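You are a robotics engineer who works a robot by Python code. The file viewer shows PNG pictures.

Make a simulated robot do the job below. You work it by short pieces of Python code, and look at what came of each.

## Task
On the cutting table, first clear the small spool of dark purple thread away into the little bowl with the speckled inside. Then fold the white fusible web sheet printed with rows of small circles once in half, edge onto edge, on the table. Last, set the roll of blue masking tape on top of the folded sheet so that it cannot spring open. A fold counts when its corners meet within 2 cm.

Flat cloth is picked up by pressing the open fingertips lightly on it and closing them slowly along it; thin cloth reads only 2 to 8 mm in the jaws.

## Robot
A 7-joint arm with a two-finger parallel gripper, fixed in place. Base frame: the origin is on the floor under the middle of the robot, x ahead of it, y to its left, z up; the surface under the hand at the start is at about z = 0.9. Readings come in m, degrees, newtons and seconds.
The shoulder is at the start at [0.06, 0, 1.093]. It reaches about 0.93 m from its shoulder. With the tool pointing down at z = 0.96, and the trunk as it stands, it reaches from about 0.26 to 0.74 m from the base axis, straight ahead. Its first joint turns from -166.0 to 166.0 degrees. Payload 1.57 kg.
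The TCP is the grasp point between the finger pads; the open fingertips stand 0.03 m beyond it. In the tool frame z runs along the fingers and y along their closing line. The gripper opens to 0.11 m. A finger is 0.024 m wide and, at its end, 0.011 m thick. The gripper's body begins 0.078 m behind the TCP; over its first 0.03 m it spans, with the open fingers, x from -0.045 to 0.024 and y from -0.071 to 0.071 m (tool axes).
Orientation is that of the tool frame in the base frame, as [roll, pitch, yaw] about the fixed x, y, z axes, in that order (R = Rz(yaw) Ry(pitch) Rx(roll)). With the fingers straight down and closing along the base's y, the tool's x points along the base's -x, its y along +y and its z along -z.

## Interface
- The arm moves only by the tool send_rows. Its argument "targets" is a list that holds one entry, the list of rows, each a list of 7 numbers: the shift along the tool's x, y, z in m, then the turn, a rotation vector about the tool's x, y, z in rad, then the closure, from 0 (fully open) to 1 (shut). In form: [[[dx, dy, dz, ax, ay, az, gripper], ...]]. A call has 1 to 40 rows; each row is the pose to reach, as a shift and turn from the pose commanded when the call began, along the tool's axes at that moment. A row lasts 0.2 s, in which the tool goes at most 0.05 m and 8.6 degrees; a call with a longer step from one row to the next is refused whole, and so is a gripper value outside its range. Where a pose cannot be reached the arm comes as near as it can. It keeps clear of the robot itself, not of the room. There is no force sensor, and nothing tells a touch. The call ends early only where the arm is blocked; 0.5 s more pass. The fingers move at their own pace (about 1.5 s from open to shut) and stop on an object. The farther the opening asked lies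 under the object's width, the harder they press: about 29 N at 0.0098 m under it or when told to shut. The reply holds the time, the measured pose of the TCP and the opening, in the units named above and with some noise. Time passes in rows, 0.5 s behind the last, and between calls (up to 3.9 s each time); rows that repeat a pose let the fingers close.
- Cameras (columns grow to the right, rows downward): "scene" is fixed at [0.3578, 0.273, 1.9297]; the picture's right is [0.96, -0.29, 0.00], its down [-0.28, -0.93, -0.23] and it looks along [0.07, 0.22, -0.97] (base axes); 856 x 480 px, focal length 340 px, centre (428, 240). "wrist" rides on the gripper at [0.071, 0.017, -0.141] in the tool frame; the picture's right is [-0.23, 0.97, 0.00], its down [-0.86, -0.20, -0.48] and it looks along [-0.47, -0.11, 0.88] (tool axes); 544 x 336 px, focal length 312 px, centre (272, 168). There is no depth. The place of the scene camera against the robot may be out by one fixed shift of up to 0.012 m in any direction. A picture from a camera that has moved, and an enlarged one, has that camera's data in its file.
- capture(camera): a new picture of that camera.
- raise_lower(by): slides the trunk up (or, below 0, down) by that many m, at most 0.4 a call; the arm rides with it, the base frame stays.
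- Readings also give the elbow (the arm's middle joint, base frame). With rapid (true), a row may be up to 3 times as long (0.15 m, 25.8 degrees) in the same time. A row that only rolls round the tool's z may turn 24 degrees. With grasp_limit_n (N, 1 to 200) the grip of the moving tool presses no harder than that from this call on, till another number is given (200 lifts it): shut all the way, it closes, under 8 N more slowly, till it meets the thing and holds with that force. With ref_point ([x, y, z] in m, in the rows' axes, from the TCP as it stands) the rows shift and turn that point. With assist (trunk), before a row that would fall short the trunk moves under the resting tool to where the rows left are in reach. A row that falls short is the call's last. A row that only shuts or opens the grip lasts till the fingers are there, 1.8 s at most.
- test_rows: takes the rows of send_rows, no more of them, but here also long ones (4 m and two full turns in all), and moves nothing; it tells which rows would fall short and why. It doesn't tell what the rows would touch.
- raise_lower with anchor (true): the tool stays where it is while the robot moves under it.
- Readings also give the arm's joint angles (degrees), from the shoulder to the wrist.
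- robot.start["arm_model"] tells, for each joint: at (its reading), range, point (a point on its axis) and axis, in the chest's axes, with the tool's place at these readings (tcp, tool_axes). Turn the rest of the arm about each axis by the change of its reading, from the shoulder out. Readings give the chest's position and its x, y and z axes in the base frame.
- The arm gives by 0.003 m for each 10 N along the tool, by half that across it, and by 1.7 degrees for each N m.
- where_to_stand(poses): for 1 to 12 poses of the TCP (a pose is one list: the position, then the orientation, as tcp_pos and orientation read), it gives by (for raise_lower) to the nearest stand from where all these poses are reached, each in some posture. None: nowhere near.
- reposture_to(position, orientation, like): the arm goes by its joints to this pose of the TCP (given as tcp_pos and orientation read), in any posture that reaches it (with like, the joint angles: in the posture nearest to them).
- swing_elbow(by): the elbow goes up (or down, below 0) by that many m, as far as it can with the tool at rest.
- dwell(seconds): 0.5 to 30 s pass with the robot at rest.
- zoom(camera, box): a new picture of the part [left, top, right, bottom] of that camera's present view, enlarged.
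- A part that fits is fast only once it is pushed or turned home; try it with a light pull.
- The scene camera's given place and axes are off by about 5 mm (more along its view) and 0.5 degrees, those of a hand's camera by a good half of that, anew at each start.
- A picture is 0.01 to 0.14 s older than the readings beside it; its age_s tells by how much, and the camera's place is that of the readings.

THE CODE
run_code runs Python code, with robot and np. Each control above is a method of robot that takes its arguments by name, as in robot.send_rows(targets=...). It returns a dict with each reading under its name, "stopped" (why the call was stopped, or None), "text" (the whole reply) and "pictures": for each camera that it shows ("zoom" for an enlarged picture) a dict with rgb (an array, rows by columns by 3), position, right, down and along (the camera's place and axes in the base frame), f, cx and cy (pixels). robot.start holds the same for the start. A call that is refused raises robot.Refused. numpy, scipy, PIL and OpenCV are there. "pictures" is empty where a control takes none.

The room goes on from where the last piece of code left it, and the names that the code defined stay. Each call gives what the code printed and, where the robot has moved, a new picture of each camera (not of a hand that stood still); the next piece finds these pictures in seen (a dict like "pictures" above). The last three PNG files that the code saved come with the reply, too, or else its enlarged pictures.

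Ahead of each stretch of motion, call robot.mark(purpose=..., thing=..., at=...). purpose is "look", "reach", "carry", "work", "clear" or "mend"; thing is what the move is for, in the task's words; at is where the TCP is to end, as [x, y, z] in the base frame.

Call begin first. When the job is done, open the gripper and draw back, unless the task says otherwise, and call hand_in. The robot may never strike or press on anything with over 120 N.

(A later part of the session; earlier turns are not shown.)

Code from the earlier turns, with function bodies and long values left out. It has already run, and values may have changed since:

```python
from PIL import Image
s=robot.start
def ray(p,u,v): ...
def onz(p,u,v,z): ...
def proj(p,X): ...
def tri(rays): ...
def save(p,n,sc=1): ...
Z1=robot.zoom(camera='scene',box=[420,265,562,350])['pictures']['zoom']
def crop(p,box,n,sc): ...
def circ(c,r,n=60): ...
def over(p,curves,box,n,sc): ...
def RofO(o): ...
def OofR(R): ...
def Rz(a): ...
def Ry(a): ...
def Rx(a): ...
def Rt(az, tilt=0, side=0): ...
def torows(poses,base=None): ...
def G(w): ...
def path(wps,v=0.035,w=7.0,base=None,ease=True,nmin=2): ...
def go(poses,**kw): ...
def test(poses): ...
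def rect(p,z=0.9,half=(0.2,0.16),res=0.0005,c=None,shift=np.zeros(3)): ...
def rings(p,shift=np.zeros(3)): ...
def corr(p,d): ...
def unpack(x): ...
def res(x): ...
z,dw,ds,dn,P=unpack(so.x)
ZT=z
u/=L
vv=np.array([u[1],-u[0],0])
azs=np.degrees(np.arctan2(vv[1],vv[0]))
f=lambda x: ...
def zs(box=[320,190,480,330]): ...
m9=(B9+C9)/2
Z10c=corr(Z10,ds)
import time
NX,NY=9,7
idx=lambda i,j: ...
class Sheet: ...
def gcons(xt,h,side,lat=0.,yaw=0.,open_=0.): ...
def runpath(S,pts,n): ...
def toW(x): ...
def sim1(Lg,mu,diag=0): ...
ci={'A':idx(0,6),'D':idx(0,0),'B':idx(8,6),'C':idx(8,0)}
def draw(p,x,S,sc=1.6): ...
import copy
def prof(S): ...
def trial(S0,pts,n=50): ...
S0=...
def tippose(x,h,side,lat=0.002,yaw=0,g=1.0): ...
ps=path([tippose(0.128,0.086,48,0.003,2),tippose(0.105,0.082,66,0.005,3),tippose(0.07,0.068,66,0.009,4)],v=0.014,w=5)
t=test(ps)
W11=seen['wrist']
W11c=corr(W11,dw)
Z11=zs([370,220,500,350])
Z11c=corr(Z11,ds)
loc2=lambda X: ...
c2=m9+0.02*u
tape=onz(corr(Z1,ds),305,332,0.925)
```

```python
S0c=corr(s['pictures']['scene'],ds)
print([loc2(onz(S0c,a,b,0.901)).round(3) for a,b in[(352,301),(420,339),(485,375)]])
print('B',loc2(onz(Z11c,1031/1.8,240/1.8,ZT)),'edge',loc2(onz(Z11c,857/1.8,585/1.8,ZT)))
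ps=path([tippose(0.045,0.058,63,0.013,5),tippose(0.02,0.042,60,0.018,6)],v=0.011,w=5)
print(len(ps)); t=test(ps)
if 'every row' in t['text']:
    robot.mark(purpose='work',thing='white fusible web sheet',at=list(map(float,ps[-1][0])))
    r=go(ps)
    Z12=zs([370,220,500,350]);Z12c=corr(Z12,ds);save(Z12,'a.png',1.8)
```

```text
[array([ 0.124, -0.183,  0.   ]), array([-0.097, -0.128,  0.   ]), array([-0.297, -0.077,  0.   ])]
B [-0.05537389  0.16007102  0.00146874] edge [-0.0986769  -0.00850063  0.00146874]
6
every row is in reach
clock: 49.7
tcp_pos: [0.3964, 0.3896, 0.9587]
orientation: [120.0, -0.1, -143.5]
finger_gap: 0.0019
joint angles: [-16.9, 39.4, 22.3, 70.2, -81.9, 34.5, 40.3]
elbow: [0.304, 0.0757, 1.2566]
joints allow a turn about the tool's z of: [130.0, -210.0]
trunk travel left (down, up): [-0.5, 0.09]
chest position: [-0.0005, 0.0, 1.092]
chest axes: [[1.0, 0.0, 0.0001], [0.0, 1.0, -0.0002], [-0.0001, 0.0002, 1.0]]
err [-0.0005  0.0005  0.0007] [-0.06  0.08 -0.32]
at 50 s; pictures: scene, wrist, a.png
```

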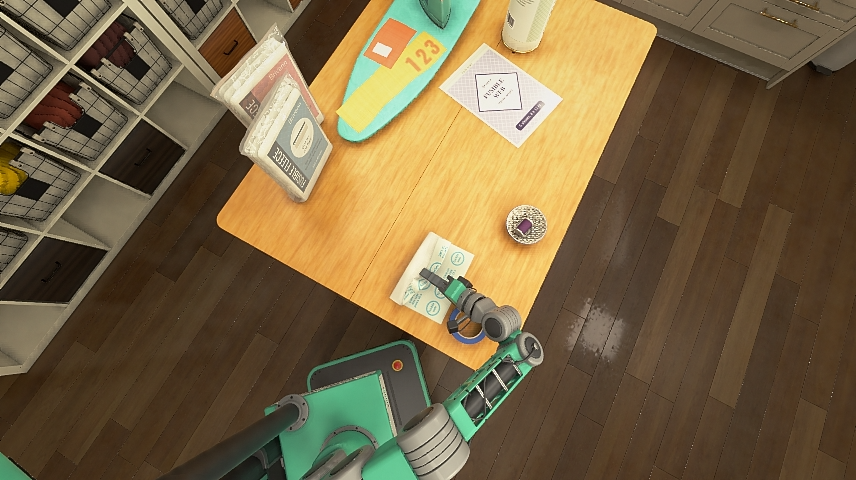

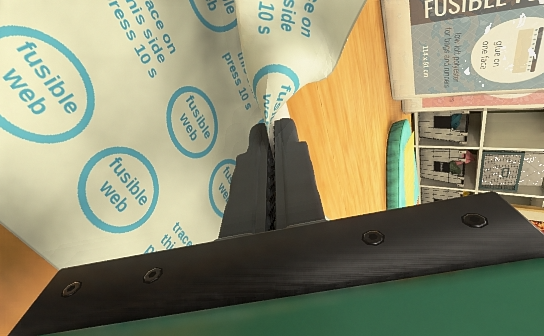

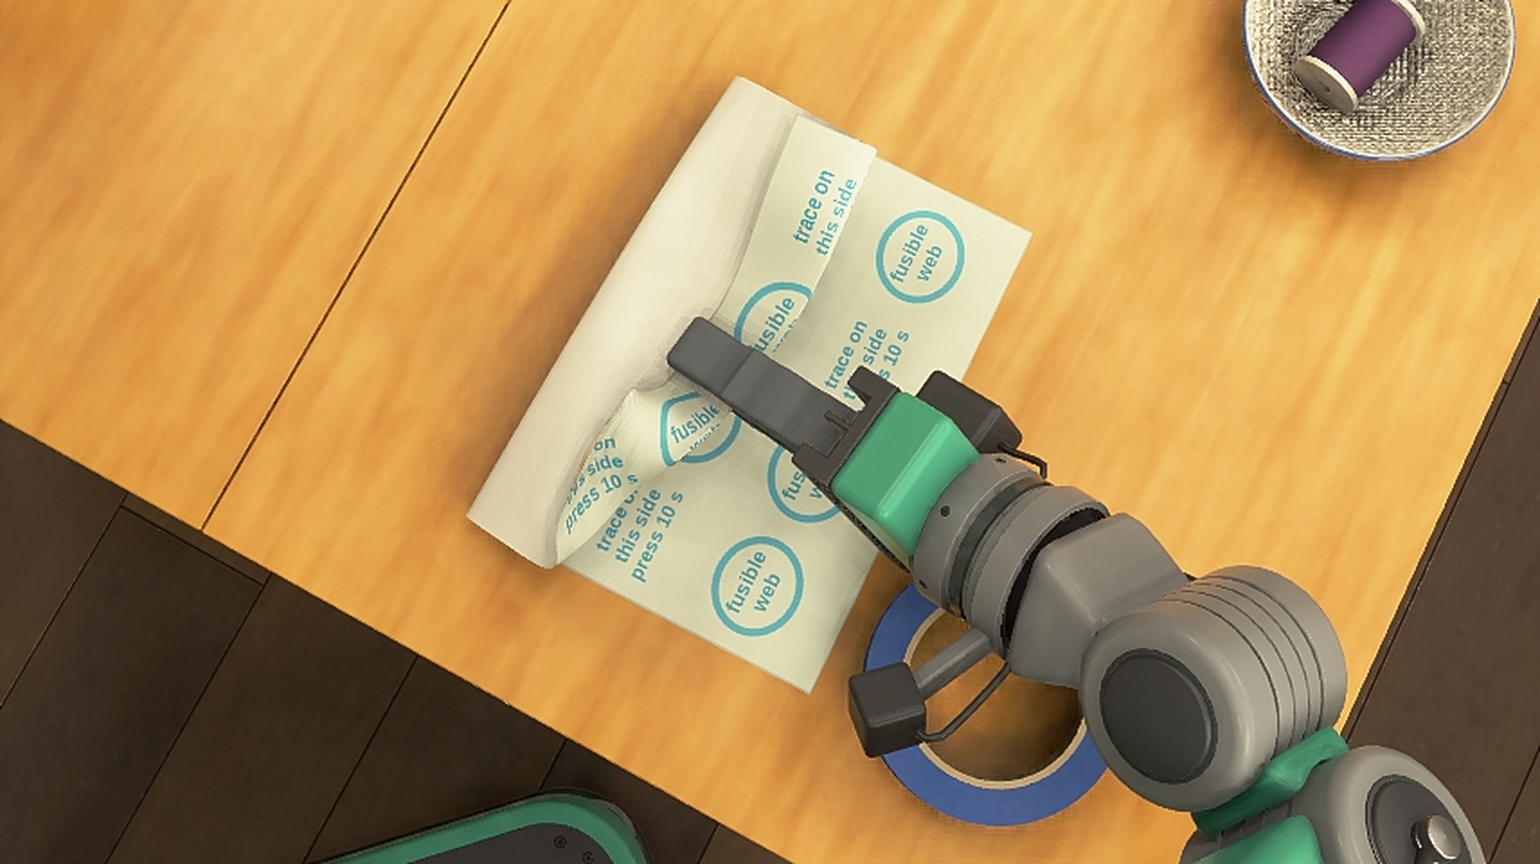

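```python
W12=seen['wrist'];W12c=corr(W12,dw)
B12=loc2(onz(Z12c,1032/1.8,233/1.8,ZT));C12=loc2(onz(Z12c,809/1.8,693/1.8,ZT));print(B12,C12,(B12+C12)/2,np.degrees(np.arctan2(*(B12-C12)[:2])))
ob=[(Z10c,{'A':(686/1.6,74/1.6),'B':(1028/1.6,353/1.6),'D':(333/1.6,353/1.6)}),
    (Z11c,{'A':(731/1.8,45/1.8),'B':(1031/1.8,240/1.8),'D':(440/1.8,410/1.8)}),
    (Z12c,{'A':(797/1.8,115/1.8),'B':(1032/1.8,233/1.8),'C':(809/1.8,693/1.8)})]
def simall(Lg,mu,dg):
    S=sim1(Lg,mu,dg);xs=[S.x.copy()]
    S=trial(S,[(0.135,0.086,20,0.002,0),(0.128,0.086,48,0.003,2),(0.105,0.082,66,0.005,3),(0.07,0.068,66,0.009,4)],45);xs.append(S.x.copy())
    S=trial(S,[(0.07,0.068,66,0.009,4),(0.045,0.058,63,0.013,5),(0.02,0.042,60,0.018,6)],25);xs.append(S.x.copy())
    S.xs=xs;return S
t0=time.time();R_={}
for dg in(0,1,2,3):
  for Lg,mu in[(0.045,0.1),(0.06,0.15),(0.07,0.2),(0.085,0.3),(0.1,0.5)]:
        S=simall(Lg,mu,dg);R_[dg,Lg,mu]=S
        e=[{k:(proj(p,toW(x[ci[k]]))-o[k]).round(0).astype(int).tolist() for k in o} for x,(p,o) in zip(S.xs,ob)]
        print(dg,Lg,mu,int(np.sqrt(np.mean([np.sum(np.square(v)) for d in e for v in d.values()]))),e)
print(time.time()-t0)
save(W12,'b.png',2.5)
```

```text
[-0.05361032  0.16284257  0.00146874] [-0.11370831 -0.05702402  0.00146874] [-0.08365932  0.05290928  0.00146874] 15.287706084193367
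0 0.045 0.1 74 [{'A': [45, 33], 'B': [-11, 10], 'D': [92, 120]}, {'A': [30, 57], 'B': [-46, 52], 'D': [60, 43]}, {'A': [46, 56], 'B': [-16, 25], 'C': [-60, -1]}]
0 0.06 0.15 82 [{'A': [-4, -6], 'B': [2, 25], 'D': [10, 61]}, {'A': [11, 7], 'B': [-30, 103], 'D': [37, 50]}, {'A': [47, 55], 'B': [-12, 131], 'C': [-133, 30]}]
0 0.07 0.2 82 [{'A': [-16, -13], 'B': [6, 32], 'D': [3, 50]}, {'A': [4, 1], 'B': [-20, 110], 'D': [33, 51]}, {'A': [46, 48], 'B': [-9, 137], 'C': [-131, 36]}]
0 0.085 0.3 65 [{'A': [-23, -16], 'B': [10, 43], 'D': [-1, 41]}, {'A': [0, -3], 'B': [-26, 76], 'D': [-25, 17]}, {'A': [44, 41], 'B': [-24, 87], 'C': [-119, 20]}]
0 0.1 0.5 58 [{'A': [-25, -18], 'B': [10, 53], 'D': [-5, 34]}, {'A': [-6, -6], 'B': [-35, 57], 'D': [-23, 11]}, {'A': [37, 35], 'B': [-33, 64], 'C': [-113, 11]}]
1 0.045 0.1 70 [{'A': [71, 80], 'B': [-15, 38], 'D': [40, 94]}, {'A': [22, 89], 'B': [-33, -11], 'D': [27, 56]}, {'A': [39, 53], 'B': [-15, 20], 'C': [-55, -3]}]
1 0.06 0.15 44 [{'A': [12, 4], 'B': [-1, 46], 'D': [-2, 45]}, {'A': [26, 65], 'B': [-2, -21], 'D': [-21, 33]}, {'A': [41, 55], 'B': [7, -24], 'C': [38, -13]}]
1 0.07 0.2 37 [{'A': [1, -1], 'B': [4, 48], 'D': [-9, 32]}, {'A': [-1, -1], 'B': [16, -5], 'D': [-25, 27]}, {'A': [39, 46], 'B': [31, -8], 'C': [56, 2]}]
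1 0.085 0.3 33 [{'A': [-7, -6], 'B': [12, 48], 'D': [-13, 24]}, {'A': [-9, -3], 'B': [11, 8], 'D': [-28, 20]}, {'A': [41, 51], 'B': [22, 4], 'C': [25, 5]}]
1 0.1 0.5 33 [{'A': [-13, -9], 'B': [16, 43], 'D': [-15, 22]}, {'A': [-2, 1], 'B': [-19, 31], 'D': [-32, 7]}, {'A': [0, -2], 'B': [-12, 25], 'C': [-60, -3]}]
2 0.045 0.1 62 [{'A': [15, 7], 'B': [-9, 27], 'D': [16, 69]}, {'A': [27, 99], 'B': [-51, 24], 'D': [66, 45]}, {'A': [42, 57], 'B': [-15, 22], 'C': [-57, -2]}]
2 0.06 0.15 59 [{'A': [-27, -12], 'B': [2, 37], 'D': [-9, 21]}, {'A': [31, 90], 'B': [-40, 36], 'D': [52, 53]}, {'A': [45, 59], 'B': [-20, 28], 'C': [-71, -3]}]
2 0.07 0.2 50 [{'A': [-30, -13], 'B': [6, 40], 'D': [-10, 18]}, {'A': [-4, -1], 'B': [-37, 39], 'D': [-25, 12]}, {'A': [45, 59], 'B': [-27, 34], 'C': [-91, -6]}]
2 0.085 0.3 41 [{'A': [-31, -14], 'B': [11, 45], 'D': [-11, 16]}, {'A': [-8, -2], 'B': [-34, 43], 'D': [-25, 3]}, {'A': [9, 1], 'B': [-20, 34], 'C': [-79, -2]}]
2 0.1 0.5 46 [{'A': [-31, -15], 'B': [10, 46], 'D': [-12, 15]}, {'A': [-9, -2], 'B': [-34, 43], 'D': [-24, -1]}, {'A': [6, 1], 'B': [-29, 43], 'C': [-97, -1]}]
3 0.045 0.1 84 [{'A': [67, 77], 'B': [-25, 21], 'D': [105, 125]}, {'A': [15, 94], 'B': [-60, 17], 'D': [56, 46]}, {'A': [37, 54], 'B': [-15, 23], 'C': [-58, -2]}]
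3 0.06 0.15 53 [{'A': [-4, -7], 'B': [2, 37], 'D': [-2, 45]}, {'A': [32, 55], 'B': [-39, 39], 'D': [37, 56]}, {'A': [47, 58], 'B': [-17, 26], 'C': [-63, -1]}]
3 0.07 0.2 51 [{'A': [-11, -11], 'B': [7, 41], 'D': [-6, 37]}, {'A': [-5, -3], 'B': [-28, 48], 'D': [35, 55]}, {'A': [50, 60], 'B': [-17, 34], 'C': [-75, -1]}]
3 0.085 0.3 43 [{'A': [-17, -14], 'B': [12, 47], 'D': [-10, 30]}, {'A': [-2, -2], 'B': [-24, 52], 'D': [-27, 13]}, {'A': [5, -2], 'B': [-15, 45], 'C': [-83, 2]}]
3 0.1 0.5 48 [{'A': [-22, -17], 'B': [7, 43], 'D': [-13, 24]}, {'A': [-5, -3], 'B': [-33, 44], 'D': [-25, 7]}, {'A': [3, -3], 'B': [-31, 47], 'C': [-102, 1]}]
46.490154504776
at 50 s; pictures: b.png
```

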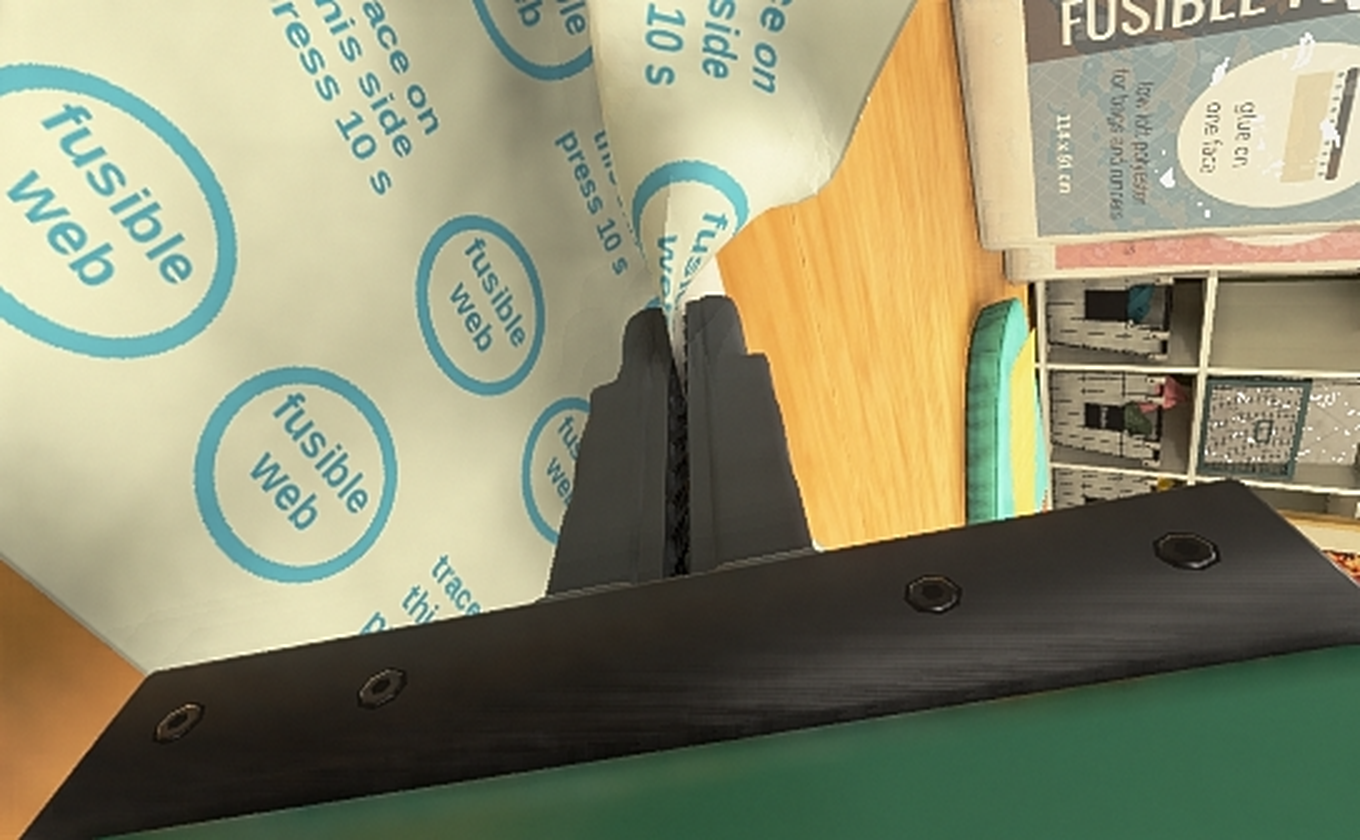

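```python
def frame(S):
    B,C=S.x[ci['B']],S.x[ci['C']];m=(B+C)/2;a=np.degrees(np.arctan2(*(B-C)[:2]));return m,a
def relprof(S,j=3):
    m,a=frame(S);e=np.array([np.cos(np.radians(a)),-np.sin(np.radians(a)),0])
    X=S.x[[idx(i,j) for i in range(0,7)]];return np.c_[(X-m)@e,X[:,2]].round(3).tolist()
def corners(S): return [np.round(np.linalg.norm(S.x[ci[a]]-S.x[ci[b]]),3) for a,b in('AB','DC')]
for key in[(1,0.07,0.2),(1,0.085,0.3),(1,0.1,0.5),(3,0.085,0.3),(2,0.085,0.3)]:
  for dist in (0.084,0.076):
    S=copy.deepcopy(R_[key]);pt=np.array((0.02,0.042,60,0.018,6.))
    for hh,sd in[(0.026,52),(0.011,45)]:
        m,a=frame(S);e=np.array([np.cos(np.radians(a)),-np.sin(np.radians(a)),0]);q=m+(dist+(hh-0.011)*0.5)*e
        nw=np.array([q[0],hh,sd,q[1],a]);S=trial(S,[pt,nw],15);pt=nw
    print(key,dist,'held',relprof(S))
    for k in range(25):S.step(None,dt=0.02)
    for k in range(15):S.step(None)
    print('    free',corners(S),relprof(S))
test([tippose(0.005,0.026,52,0.026,11),tippose(-0.008,0.011,45,0.032,15)])
```

```text
(1, 0.07, 0.2) 0.084 held [[0.078, 0.011], [0.05, 0.038], [0.077, 0.011], [0.114, 0.002], [0.152, -0.0], [0.114, -0.0], [0.076, -0.0]]
    free [np.float64(0.05), np.float64(0.076)] [[0.028, 0.014], [0.058, 0.035], [0.09, 0.052], [0.126, 0.054], [0.145, 0.022], [0.114, -0.0], [0.076, -0.001]]
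(1, 0.07, 0.2) 0.076 held [[0.077, 0.011], [0.05, 0.037], [0.077, 0.011], [0.114, 0.002], [0.152, -0.0], [0.114, -0.0], [0.076, -0.0]]
    free [np.float64(0.05), np.float64(0.076)] [[0.028, 0.014], [0.058, 0.035], [0.09, 0.052], [0.126, 0.054], [0.145, 0.022], [0.114, -0.0], [0.076, -0.001]]
(1, 0.085, 0.3) 0.084 held [[0.076, 0.011], [0.049, 0.038], [0.077, 0.012], [0.114, 0.005], [0.152, -0.0], [0.114, -0.0], [0.076, -0.0]]
    free [np.float64(0.304), np.float64(0.304)] [[0.304, -0.0], [0.266, -0.0], [0.228, -0.0], [0.19, -0.0], [0.152, -0.0], [0.114, -0.0], [0.076, -0.0]]
(1, 0.085, 0.3) 0.076 held [[0.076, 0.011], [0.048, 0.037], [0.077, 0.012], [0.114, 0.005], [0.152, -0.0], [0.114, -0.0], [0.076, -0.0]]
    free [np.float64(0.304), np.float64(0.304)] [[0.304, -0.0], [0.266, -0.0], [0.228, -0.0], [0.19, -0.0], [0.152, -0.0], [0.114, -0.0], [0.076, -0.0]]
(1, 0.1, 0.5) 0.084 held [[0.075, 0.011], [0.048, 0.038], [0.077, 0.014], [0.115, 0.007], [0.152, -0.001], [0.114, -0.001], [0.076, -0.0]]
    free [np.float64(0.304), np.float64(0.304)] [[0.304, -0.0], [0.266, -0.0], [0.228, -0.0], [0.19, -0.0], [0.152, -0.0], [0.114, -0.0], [0.076, -0.0]]
(1, 0.1, 0.5) 0.076 held [[0.073, 0.01], [0.047, 0.037], [0.077, 0.015], [0.115, 0.008], [0.152, -0.001], [0.114, -0.001], [0.076, -0.0]]
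    free [np.float64(0.304), np.float64(0.304)] [[0.304, -0.0], [0.266, -0.0], [0.228, -0.0], [0.19, -0.0], [0.152, -0.0], [0.114, -0.0], [0.076, -0.0]]
(3, 0.085, 0.3) 0.084 held [[0.076, 0.011], [0.048, 0.038], [0.077, 0.012], [0.114, 0.004], [0.152, -0.0], [0.114, -0.0], [0.076, -0.0]]
    free [np.float64(0.304), np.float64(0.304)] [[0.304, -0.0], [0.266, -0.0], [0.228, -0.0], [0.19, -0.0], [0.152, -0.0], [0.114, -0.0], [0.076, -0.0]]
(3, 0.085, 0.3) 0.076 held [[0.075, 0.011], [0.048, 0.038], [0.077, 0.012], [0.114, 0.004], [0.152, -0.0], [0.114, -0.0], [0.076, -0.0]]
    free [np.float64(0.304), np.float64(0.304)] [[0.304, -0.0], [0.266, -0.0], [0.228, -0.0], [0.19, -0.0], [0.152, -0.0], [0.114, -0.0], [0.076, -0.0]]
(2, 0.085, 0.3) 0.084 held [[0.075, 0.011], [0.049, 0.038], [0.077, 0.013], [0.115, 0.006], [0.152, -0.001], [0.114, -0.0], [0.076, -0.0]]
    free [np.float64(0.304), np.float64(0.304)] [[0.304, -0.0], [0.266, -0.0], [0.228, -0.0], [0.19, -0.0], [0.152, -0.0], [0.114, -0.0], [0.076, -0.0]]
(2, 0.085, 0.3) 0.076 held [[0.075, 0.011], [0.048, 0.038], [0.077, 0.013], [0.114, 0.006], [0.152, -0.001], [0.114, -0.0], [0.076, -0.0]]
    free [np.float64(0.304), np.float64(0.304)] [[0.304, -0.0], [0.266, -0.0], [0.228, -0.0], [0.19, -0.0], [0.152, -0.0], [0.114, -0.0], [0.076, -0.0]]
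every row is in reach
at 50 s; pictures: scene, wrist
```

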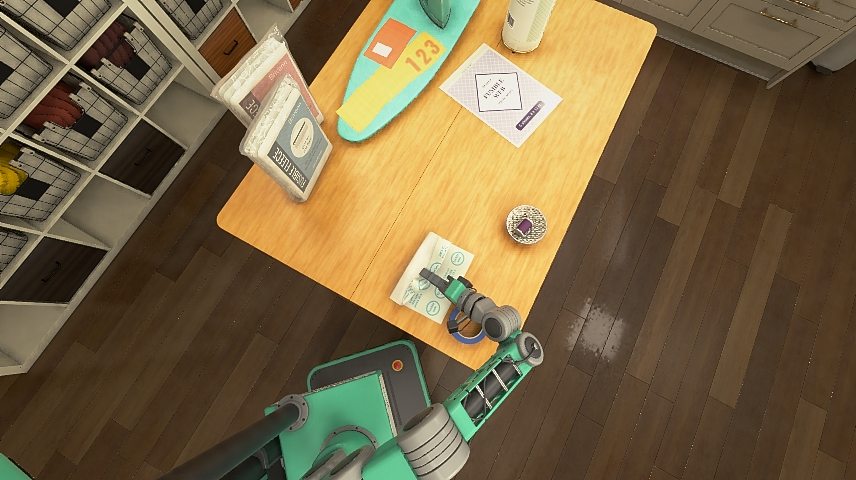

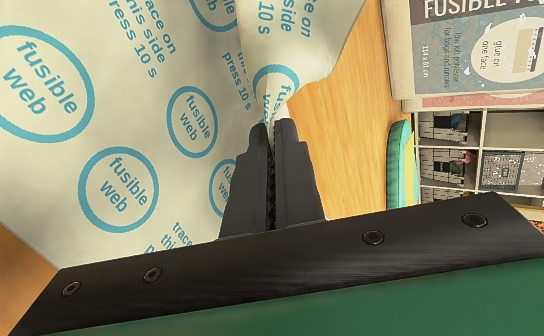

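```python
for key in[(1,0.07,0.2),(1,0.085,0.3),(1,0.1,0.5),(3,0.085,0.3)]:
    S=copy.deepcopy(R_[key]);pt=np.array((0.02,0.042,60,0.018,6.))
    for hh,sd in[(0.026,52),(0.012,42),(0.008,20),(0.005,0)]:
        if hh>0.01:
            m,a=frame(S);e=np.array([np.cos(np.radians(a)),-np.sin(np.radians(a)),0])
        q=m+(0.076+max(hh-0.012,0)*0.5)*e
        nw=np.array([q[0],hh,sd,q[1],a]);S=trial(S,[pt,nw],15);pt=nw
    print(key,'held',relprof(S),(frame(S)[0]-m).round(3))
    n=NX*NY
    for hh in np.r_[np.full(30,0.004),np.linspace(0.004,0.03,20)]:
        i2=idx(2,3)
        A_=np.zeros((1,3*n));A_[0,3*i2+2]=5
        S.step((A_,np.array([5*hh])) if S.x[i2,2]>hh-0.002 else None,dt=0.03)
    for k in range(15):S.step(None)
    print('    free',corners(S),relprof(S))
m12=(B12+C12)/2;a12=15.3;e12=np.array([np.cos(np.radians(a12)),-np.sin(np.radians(a12)),0])
def onax(d,h,side,g=1.0,yaw=None,off=0):
    q=m12+d*e12;return tippose(q[0],h,side,q[1]+off,a12 if yaw is None else yaw,g)
ps=path([onax(0.086,0.026,52,yaw=11,off=-0.003),onax(0.076,0.013,42),onax(0.076,0.008,20),onax(0.076,0.005,0)],v=0.009,w=5)
print(len(ps));test(ps)
```

```text
(1, 0.07, 0.2) held [[0.075, 0.005], [0.074, 0.043], [0.076, 0.005], [0.114, -0.001], [0.152, -0.0], [0.114, -0.0], [0.076, -0.0]] [ 0.001  0.001 -0.   ]
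    free [np.float64(0.0), np.float64(0.0)] [[0.0, -0.0], [0.038, -0.0], [0.076, -0.0], [0.114, -0.0], [0.152, -0.0], [0.114, -0.0], [0.076, -0.0]]
(1, 0.085, 0.3) held [[0.073, 0.005], [0.071, 0.043], [0.076, 0.006], [0.114, -0.001], [0.152, -0.0], [0.114, -0.0], [0.076, -0.0]] [ 0.003  0.001 -0.   ]
    free [np.float64(0.0), np.float64(0.0)] [[0.0, -0.0], [0.038, -0.0], [0.076, -0.0], [0.114, -0.0], [0.152, -0.0], [0.114, -0.0], [0.076, -0.0]]
(1, 0.1, 0.5) held [[0.069, 0.005], [0.068, 0.043], [0.077, 0.006], [0.114, -0.001], [0.152, -0.001], [0.114, -0.0], [0.076, -0.0]] [ 0.005  0.002 -0.   ]
    free [np.float64(0.0), np.float64(0.0)] [[0.0, -0.0], [0.038, -0.0], [0.076, -0.0], [0.114, -0.0], [0.152, -0.0], [0.114, -0.0], [0.076, -0.0]]
(3, 0.085, 0.3) held [[0.072, 0.005], [0.071, 0.043], [0.076, 0.006], [0.114, -0.002], [0.152, -0.001], [0.114, -0.0], [0.076, -0.0]] [ 0.003 -0.    -0.   ]
    free [np.float64(0.0), np.float64(0.0)] [[0.0, -0.0], [0.038, -0.0], [0.076, -0.0], [0.114, -0.0], [0.152, -0.0], [0.114, -0.0], [0.076, -0.0]]
16
every row is in reach
at 50 s; pictures: scene, wrist
```

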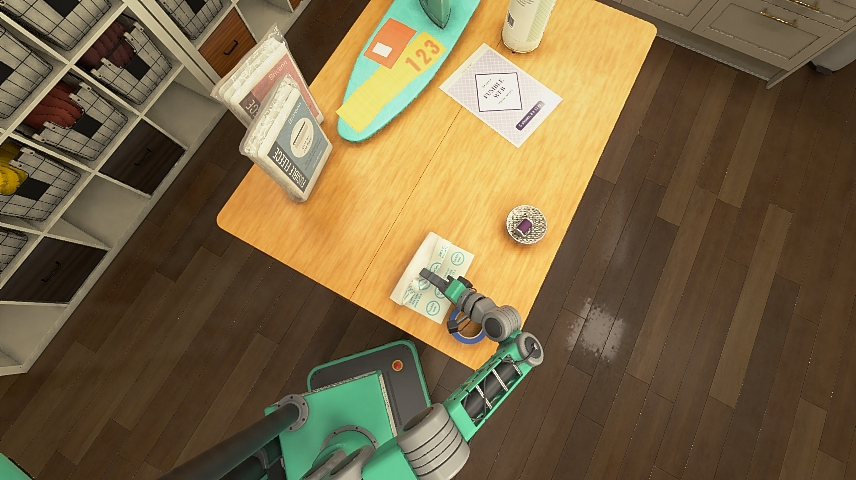

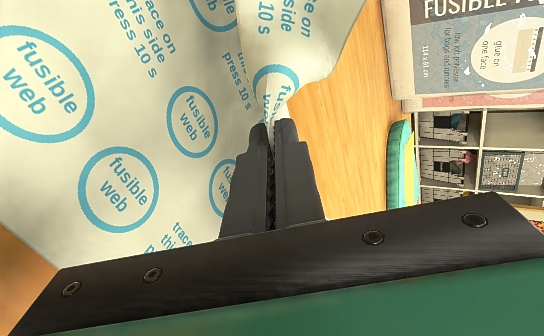

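```python
ps=path([onax(0.086,0.026,52,yaw=11,off=-0.003),onax(0.076,0.013,40)],v=0.009,w=5)
robot.mark(purpose='work',thing='white fusible web sheet',at=list(map(float,ps[-1][0])))
r=go(ps)
Z13=zs([370,220,500,350]);Z13c=corr(Z13,ds);save(Z13,'a.png',1.8)
```

```text
clock: 51.7
tcp_pos: [0.4251, 0.3773, 0.9411]
orientation: [140.0, -0.2, -133.8]
finger_gap: 0.0019
joint angles: [-21.7, 40.4, 18.7, 62.9, -72.9, 52.3, 38.1]
elbow: [0.298, 0.094, 1.2609]
joints allow a turn about the tool's z of: [130.0, -220.0]
trunk travel left (down, up): [-0.5, 0.09]
chest position: [-0.0002, -0.0001, 1.092]
chest axes: [[1.0, 0.0, -0.0002], [0.0, 1.0, -0.0001], [0.0002, 0.0001, 1.0]]
err [ 0.0015 -0.0008  0.0041] [-0.14  0.14  0.08]
at 52 s; pictures: scene, wrist, a.png
```

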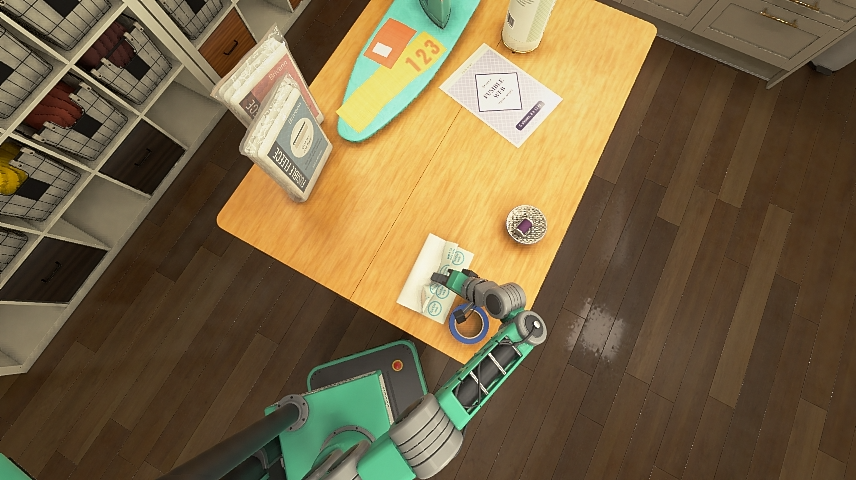

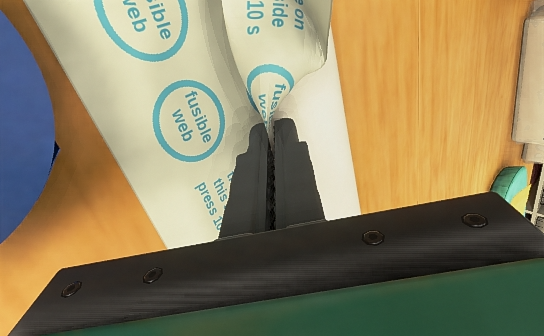

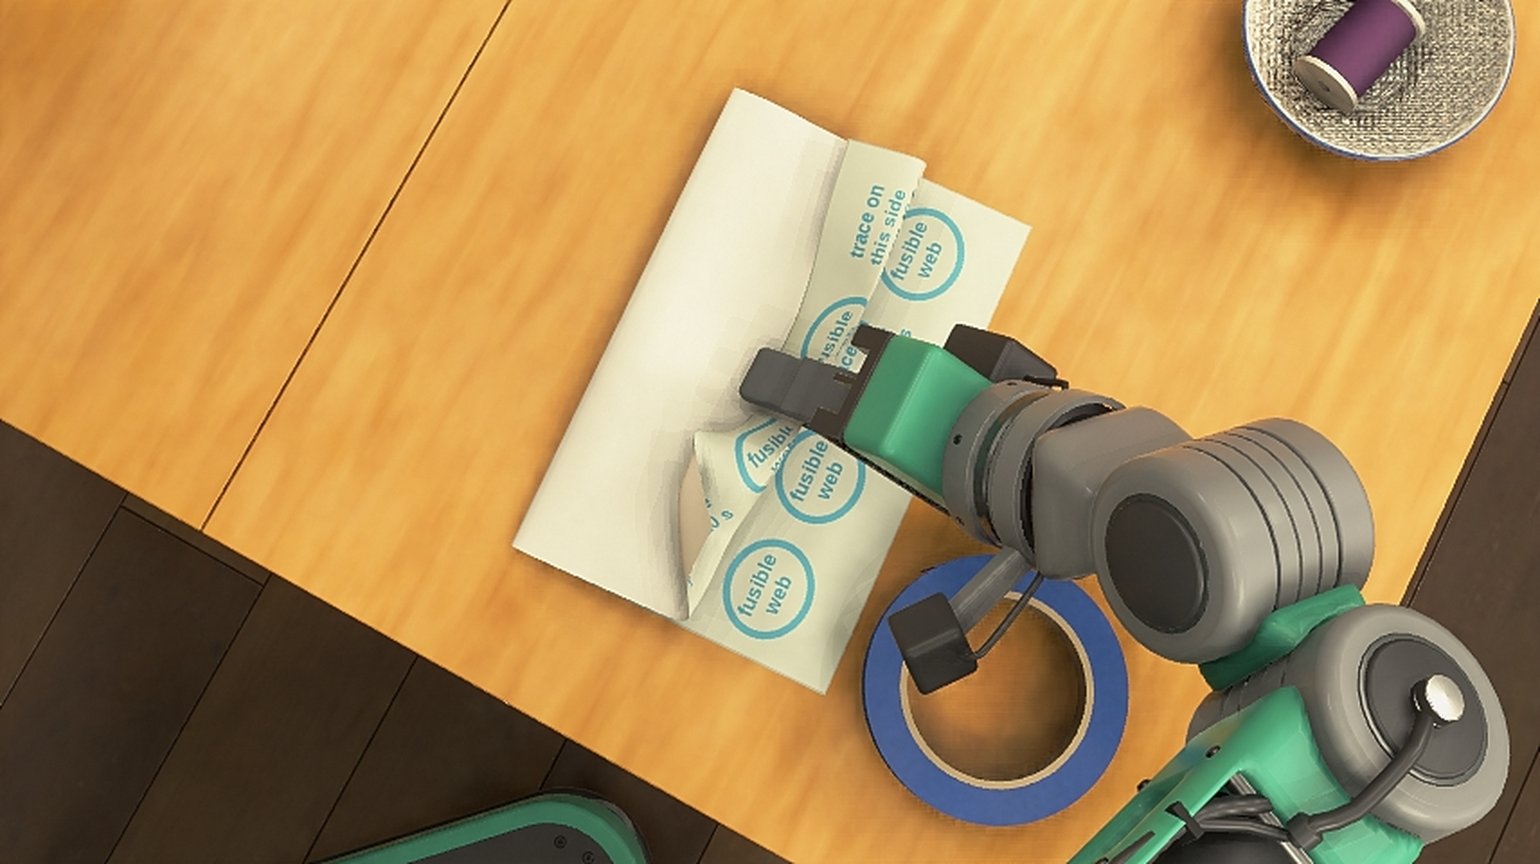

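```python
f1=lambda Z,a,b,z=ZT:loc2(onz(Z,a/1.8,b/1.8,z))
B13=f1(Z13c,1031,226);C13=f1(Z13c,825,694);FA=f1(Z13c,736,88,0.907);FD=f1(Z13c,513,545,0.907)
m13=(B13+C13)/2;a13=np.degrees(np.arctan2(*(B13-C13)[:2]));e13=np.array([np.cos(np.radians(a13)),-np.sin(np.radians(a13)),0]);n13=np.array([-e13[1],e13[0],0])
print(m13,a13,'fold',(FA-m13)@e13,(FA-m13)@n13,(FD-m13)@e13,(FD-m13)@n13)
tip=loc2(np.array(r['tcp_pos'])+0.03*RofO(r['orientation'])[:,2]);print('tip',(tip-m13)@e13,(tip-m13)@n13,tip[2])
W13=seen['wrist'];save(W13,'b.png',2.5)
c=robot.capture(camera='wrist');print(c.keys(),c['pictures']['wrist']['position'],W13['position'])
```

```text
[-0.08515266  0.05616942  0.00146874] 17.34037589820539 fold 0.148696309938198 0.1154276116368694 0.1505985388380748 -0.11382034178109929
tip 0.07668574747614658 0.0003504512262882674 0.017118806716577506
dict_keys(['stopped', 'text', 'taken', 'pictures']) [0.4307 0.2721 1.0577] [0.431  0.2721 1.0578]
at 52 s; pictures: b.png
```

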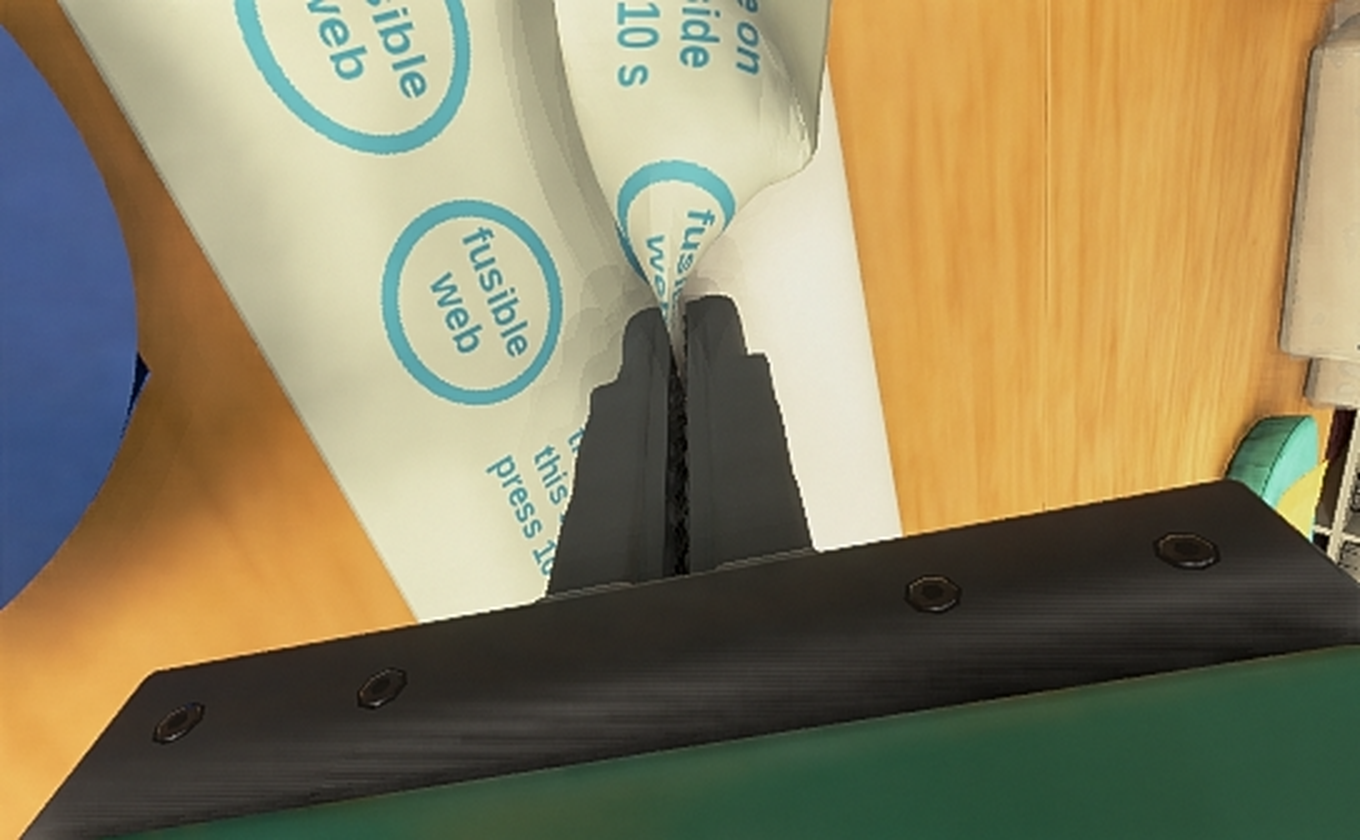

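```python
m12,a12,e12=m13,a13,e13
ps=path([onax(0.076,0.009,20),onax(0.076,0.006,0)],v=0.009,w=5)
robot.mark(purpose='work',thing='white fusible web sheet',at=list(map(float,ps[-1][0])))
r=go(ps)
Z14=zs([370,220,500,350]);Z14c=corr(Z14,ds);save(Z14,'a.png',1.8)
```

```text
clock: 54.3
tcp_pos: [0.4127, 0.3889, 0.9368]
orientation: [179.7, 0.0, -132.0]
finger_gap: 0.0019
joint angles: [-47.8, 15.8, 32.0, 71.0, -0.4, 61.1, 0.2]
elbow: [0.1866, 0.1355, 1.3238]
joints allow a turn about the tool's z of: [170.0, -170.0]
trunk travel left (down, up): [-0.5, 0.09]
chest position: [0.0003, -0.0001, 1.0978]
chest axes: [[1.0, 0.0, -0.0001], [0.0, 1.0, 0.0], [0.0001, 0.0, 1.0]]
err [ 0.0013 -0.001  -0.0002] [ 0.2   0.22 -0.16]
at 54 s; pictures: scene, wrist, a.png
```

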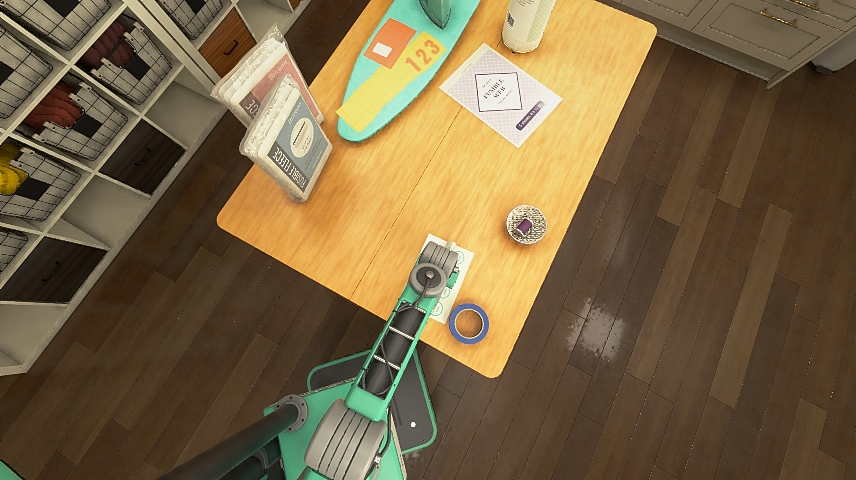

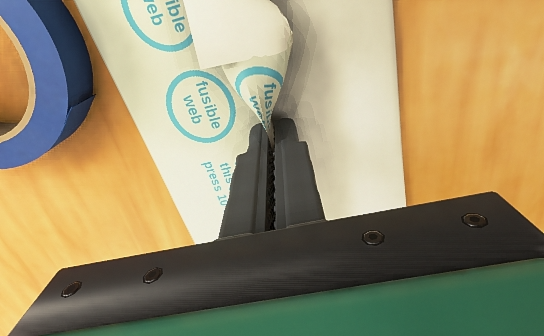

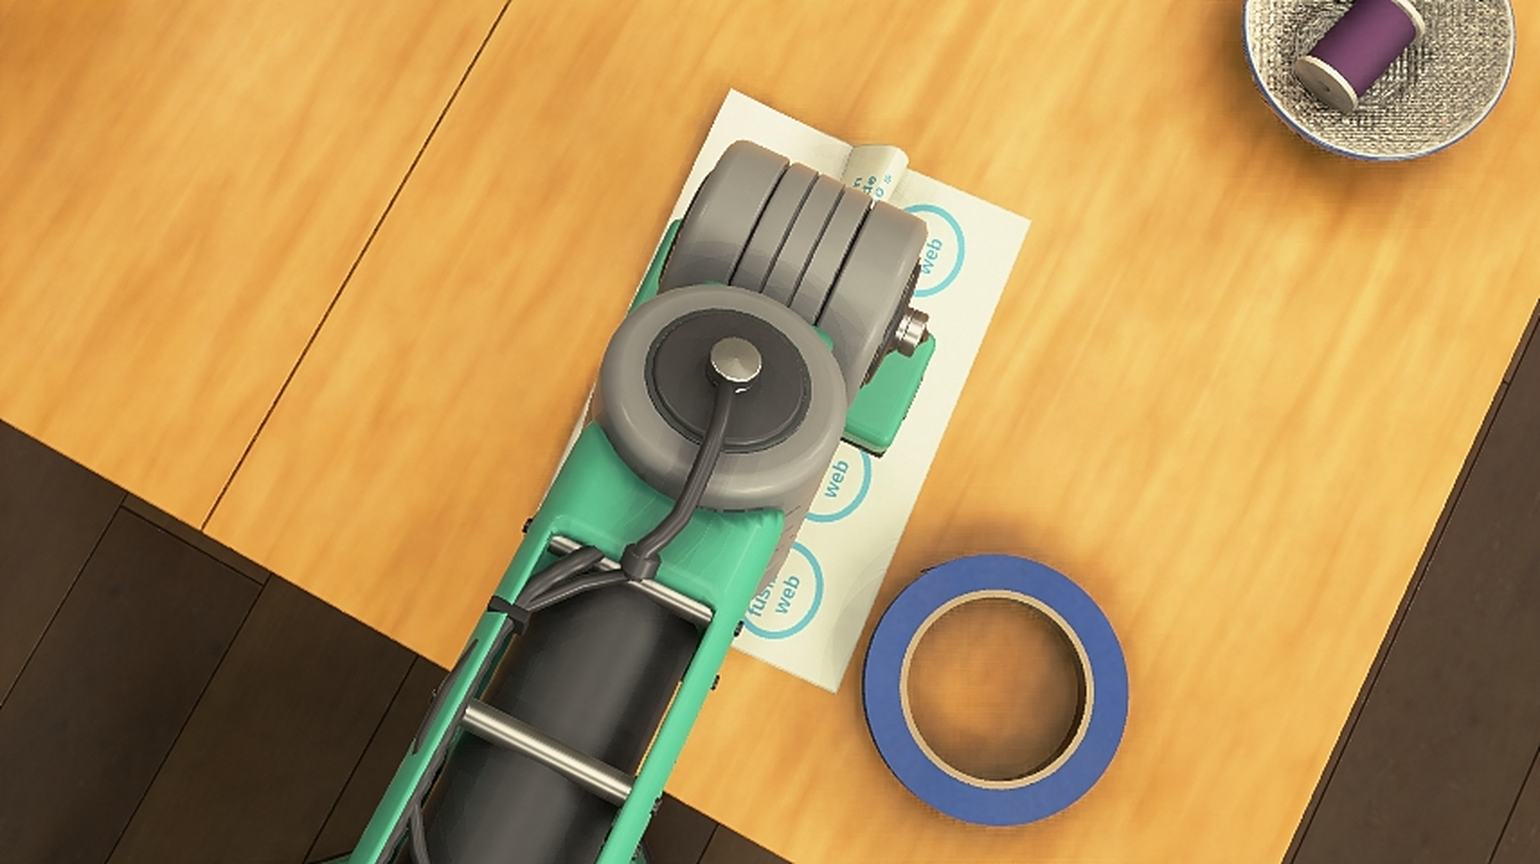

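```python
ps=[]
for w in np.linspace(0.008,0.10,13):
    f=w/0.10
    ps.append(onax(0.076-0.036*f,0.006,-2*f,g=G(w)))
ps.append(ps[-1])
robot.mark(purpose='work',thing='white fusible web sheet',at=list(map(float,ps[-1][0])))
r=go(ps)
Z15=zs([370,220,500,350]);Z15c=corr(Z15,ds);save(Z15,'a.png',1.8)
```

```text
clock: 57.3
tcp_pos: [0.4372, 0.3666, 0.9369]
orientation: [-178.2, 0.1, -131.8]
finger_gap: 0.1003
joint angles: [-45.6, 15.9, 31.9, 71.1, 3.9, 60.9, -5.8]
elbow: [0.1913, 0.1289, 1.3245]
joints allow a turn about the tool's z of: [170.0, -160.0]
trunk travel left (down, up): [-0.505, 0.085]
chest position: [0.0002, -0.0001, 1.0978]
chest axes: [[1.0, 0.0, 0.0001], [0.0, 1.0, 0.0], [-0.0001, 0.0, 1.0]]
err [-0.0002  0.     -0.0001] [0.21 0.08 0.04]
at 57 s; pictures: scene, wrist, a.png
```

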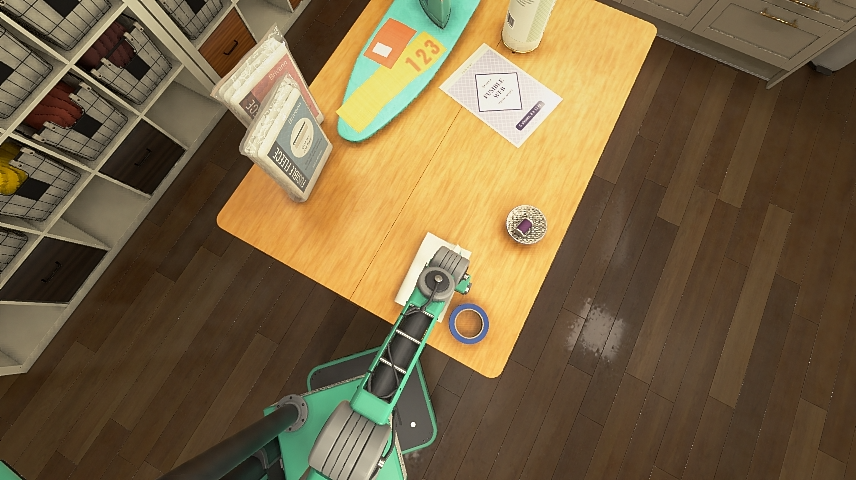

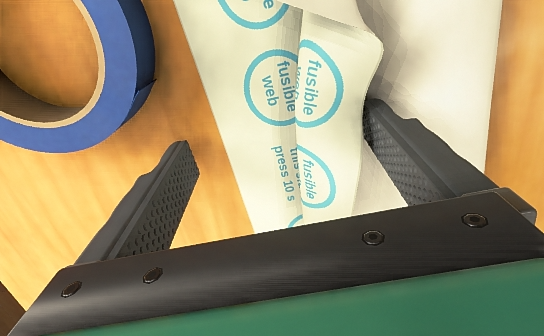

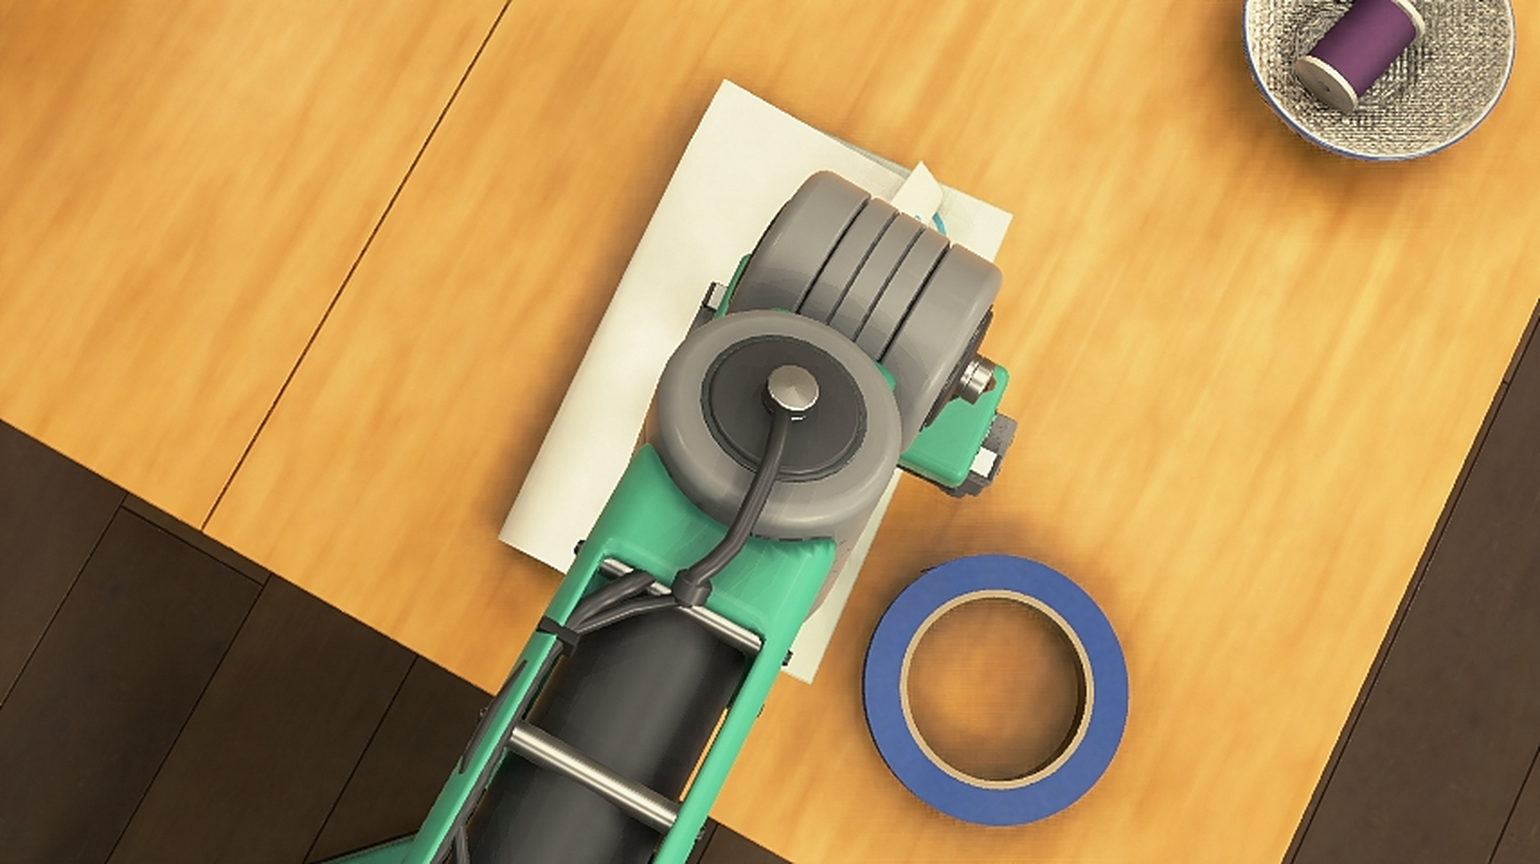

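```python
W15=seen['wrist'];W15c=corr(W15,dw)
ZW=robot.zoom(camera='wrist',box=[190,0,520,230])['pictures']['zoom'];save(ZW,'a.png',2.6)
ZA=zs([425,232,480,272]);save(ZA,'b.png',1.5)
B15=f1(Z15c,1013,215);C15=f1(Z15c,811,684);FA=f1(Z15c,724,79,0.907);FD=f1(Z15c,499,538,0.907)
def fr(B,C):
    m=(B+C)/2;a=np.degrees(np.arctan2(*(B-C)[:2]));e=np.array([np.cos(np.radians(a)),-np.sin(np.radians(a)),0]);return m,a,e,np.array([-e[1],e[0],0])
m15,a15,e15,n15=fr(B15,C15)
print(m15,a15,'fold',(FA-m15)@e15,(FA-m15)@n15,(FD-m15)@e15,(FD-m15)@n15)
Rm=RofO(r['orientation'])
for sg in(1,-1):
    tip=loc2(np.array(r['tcp_pos'])+Rm@[0,sg*0.05,0.03]);print('tip',(tip-m15)@e15,(tip-m15)@n15,tip[2])
```

```text
[-0.07680094  0.05489016  0.00146874] 17.89053367120144 fold 0.14603874861854982 0.11713127498439843 0.15026049909018843 -0.11351810926461003
tip 0.08194759151877436 -0.0005902478122642887 0.004344313297241831
tip -0.01799909570901336 -0.0014809690855845969 0.007485384420923724
at 58 s; pictures: a.png, b.png
```

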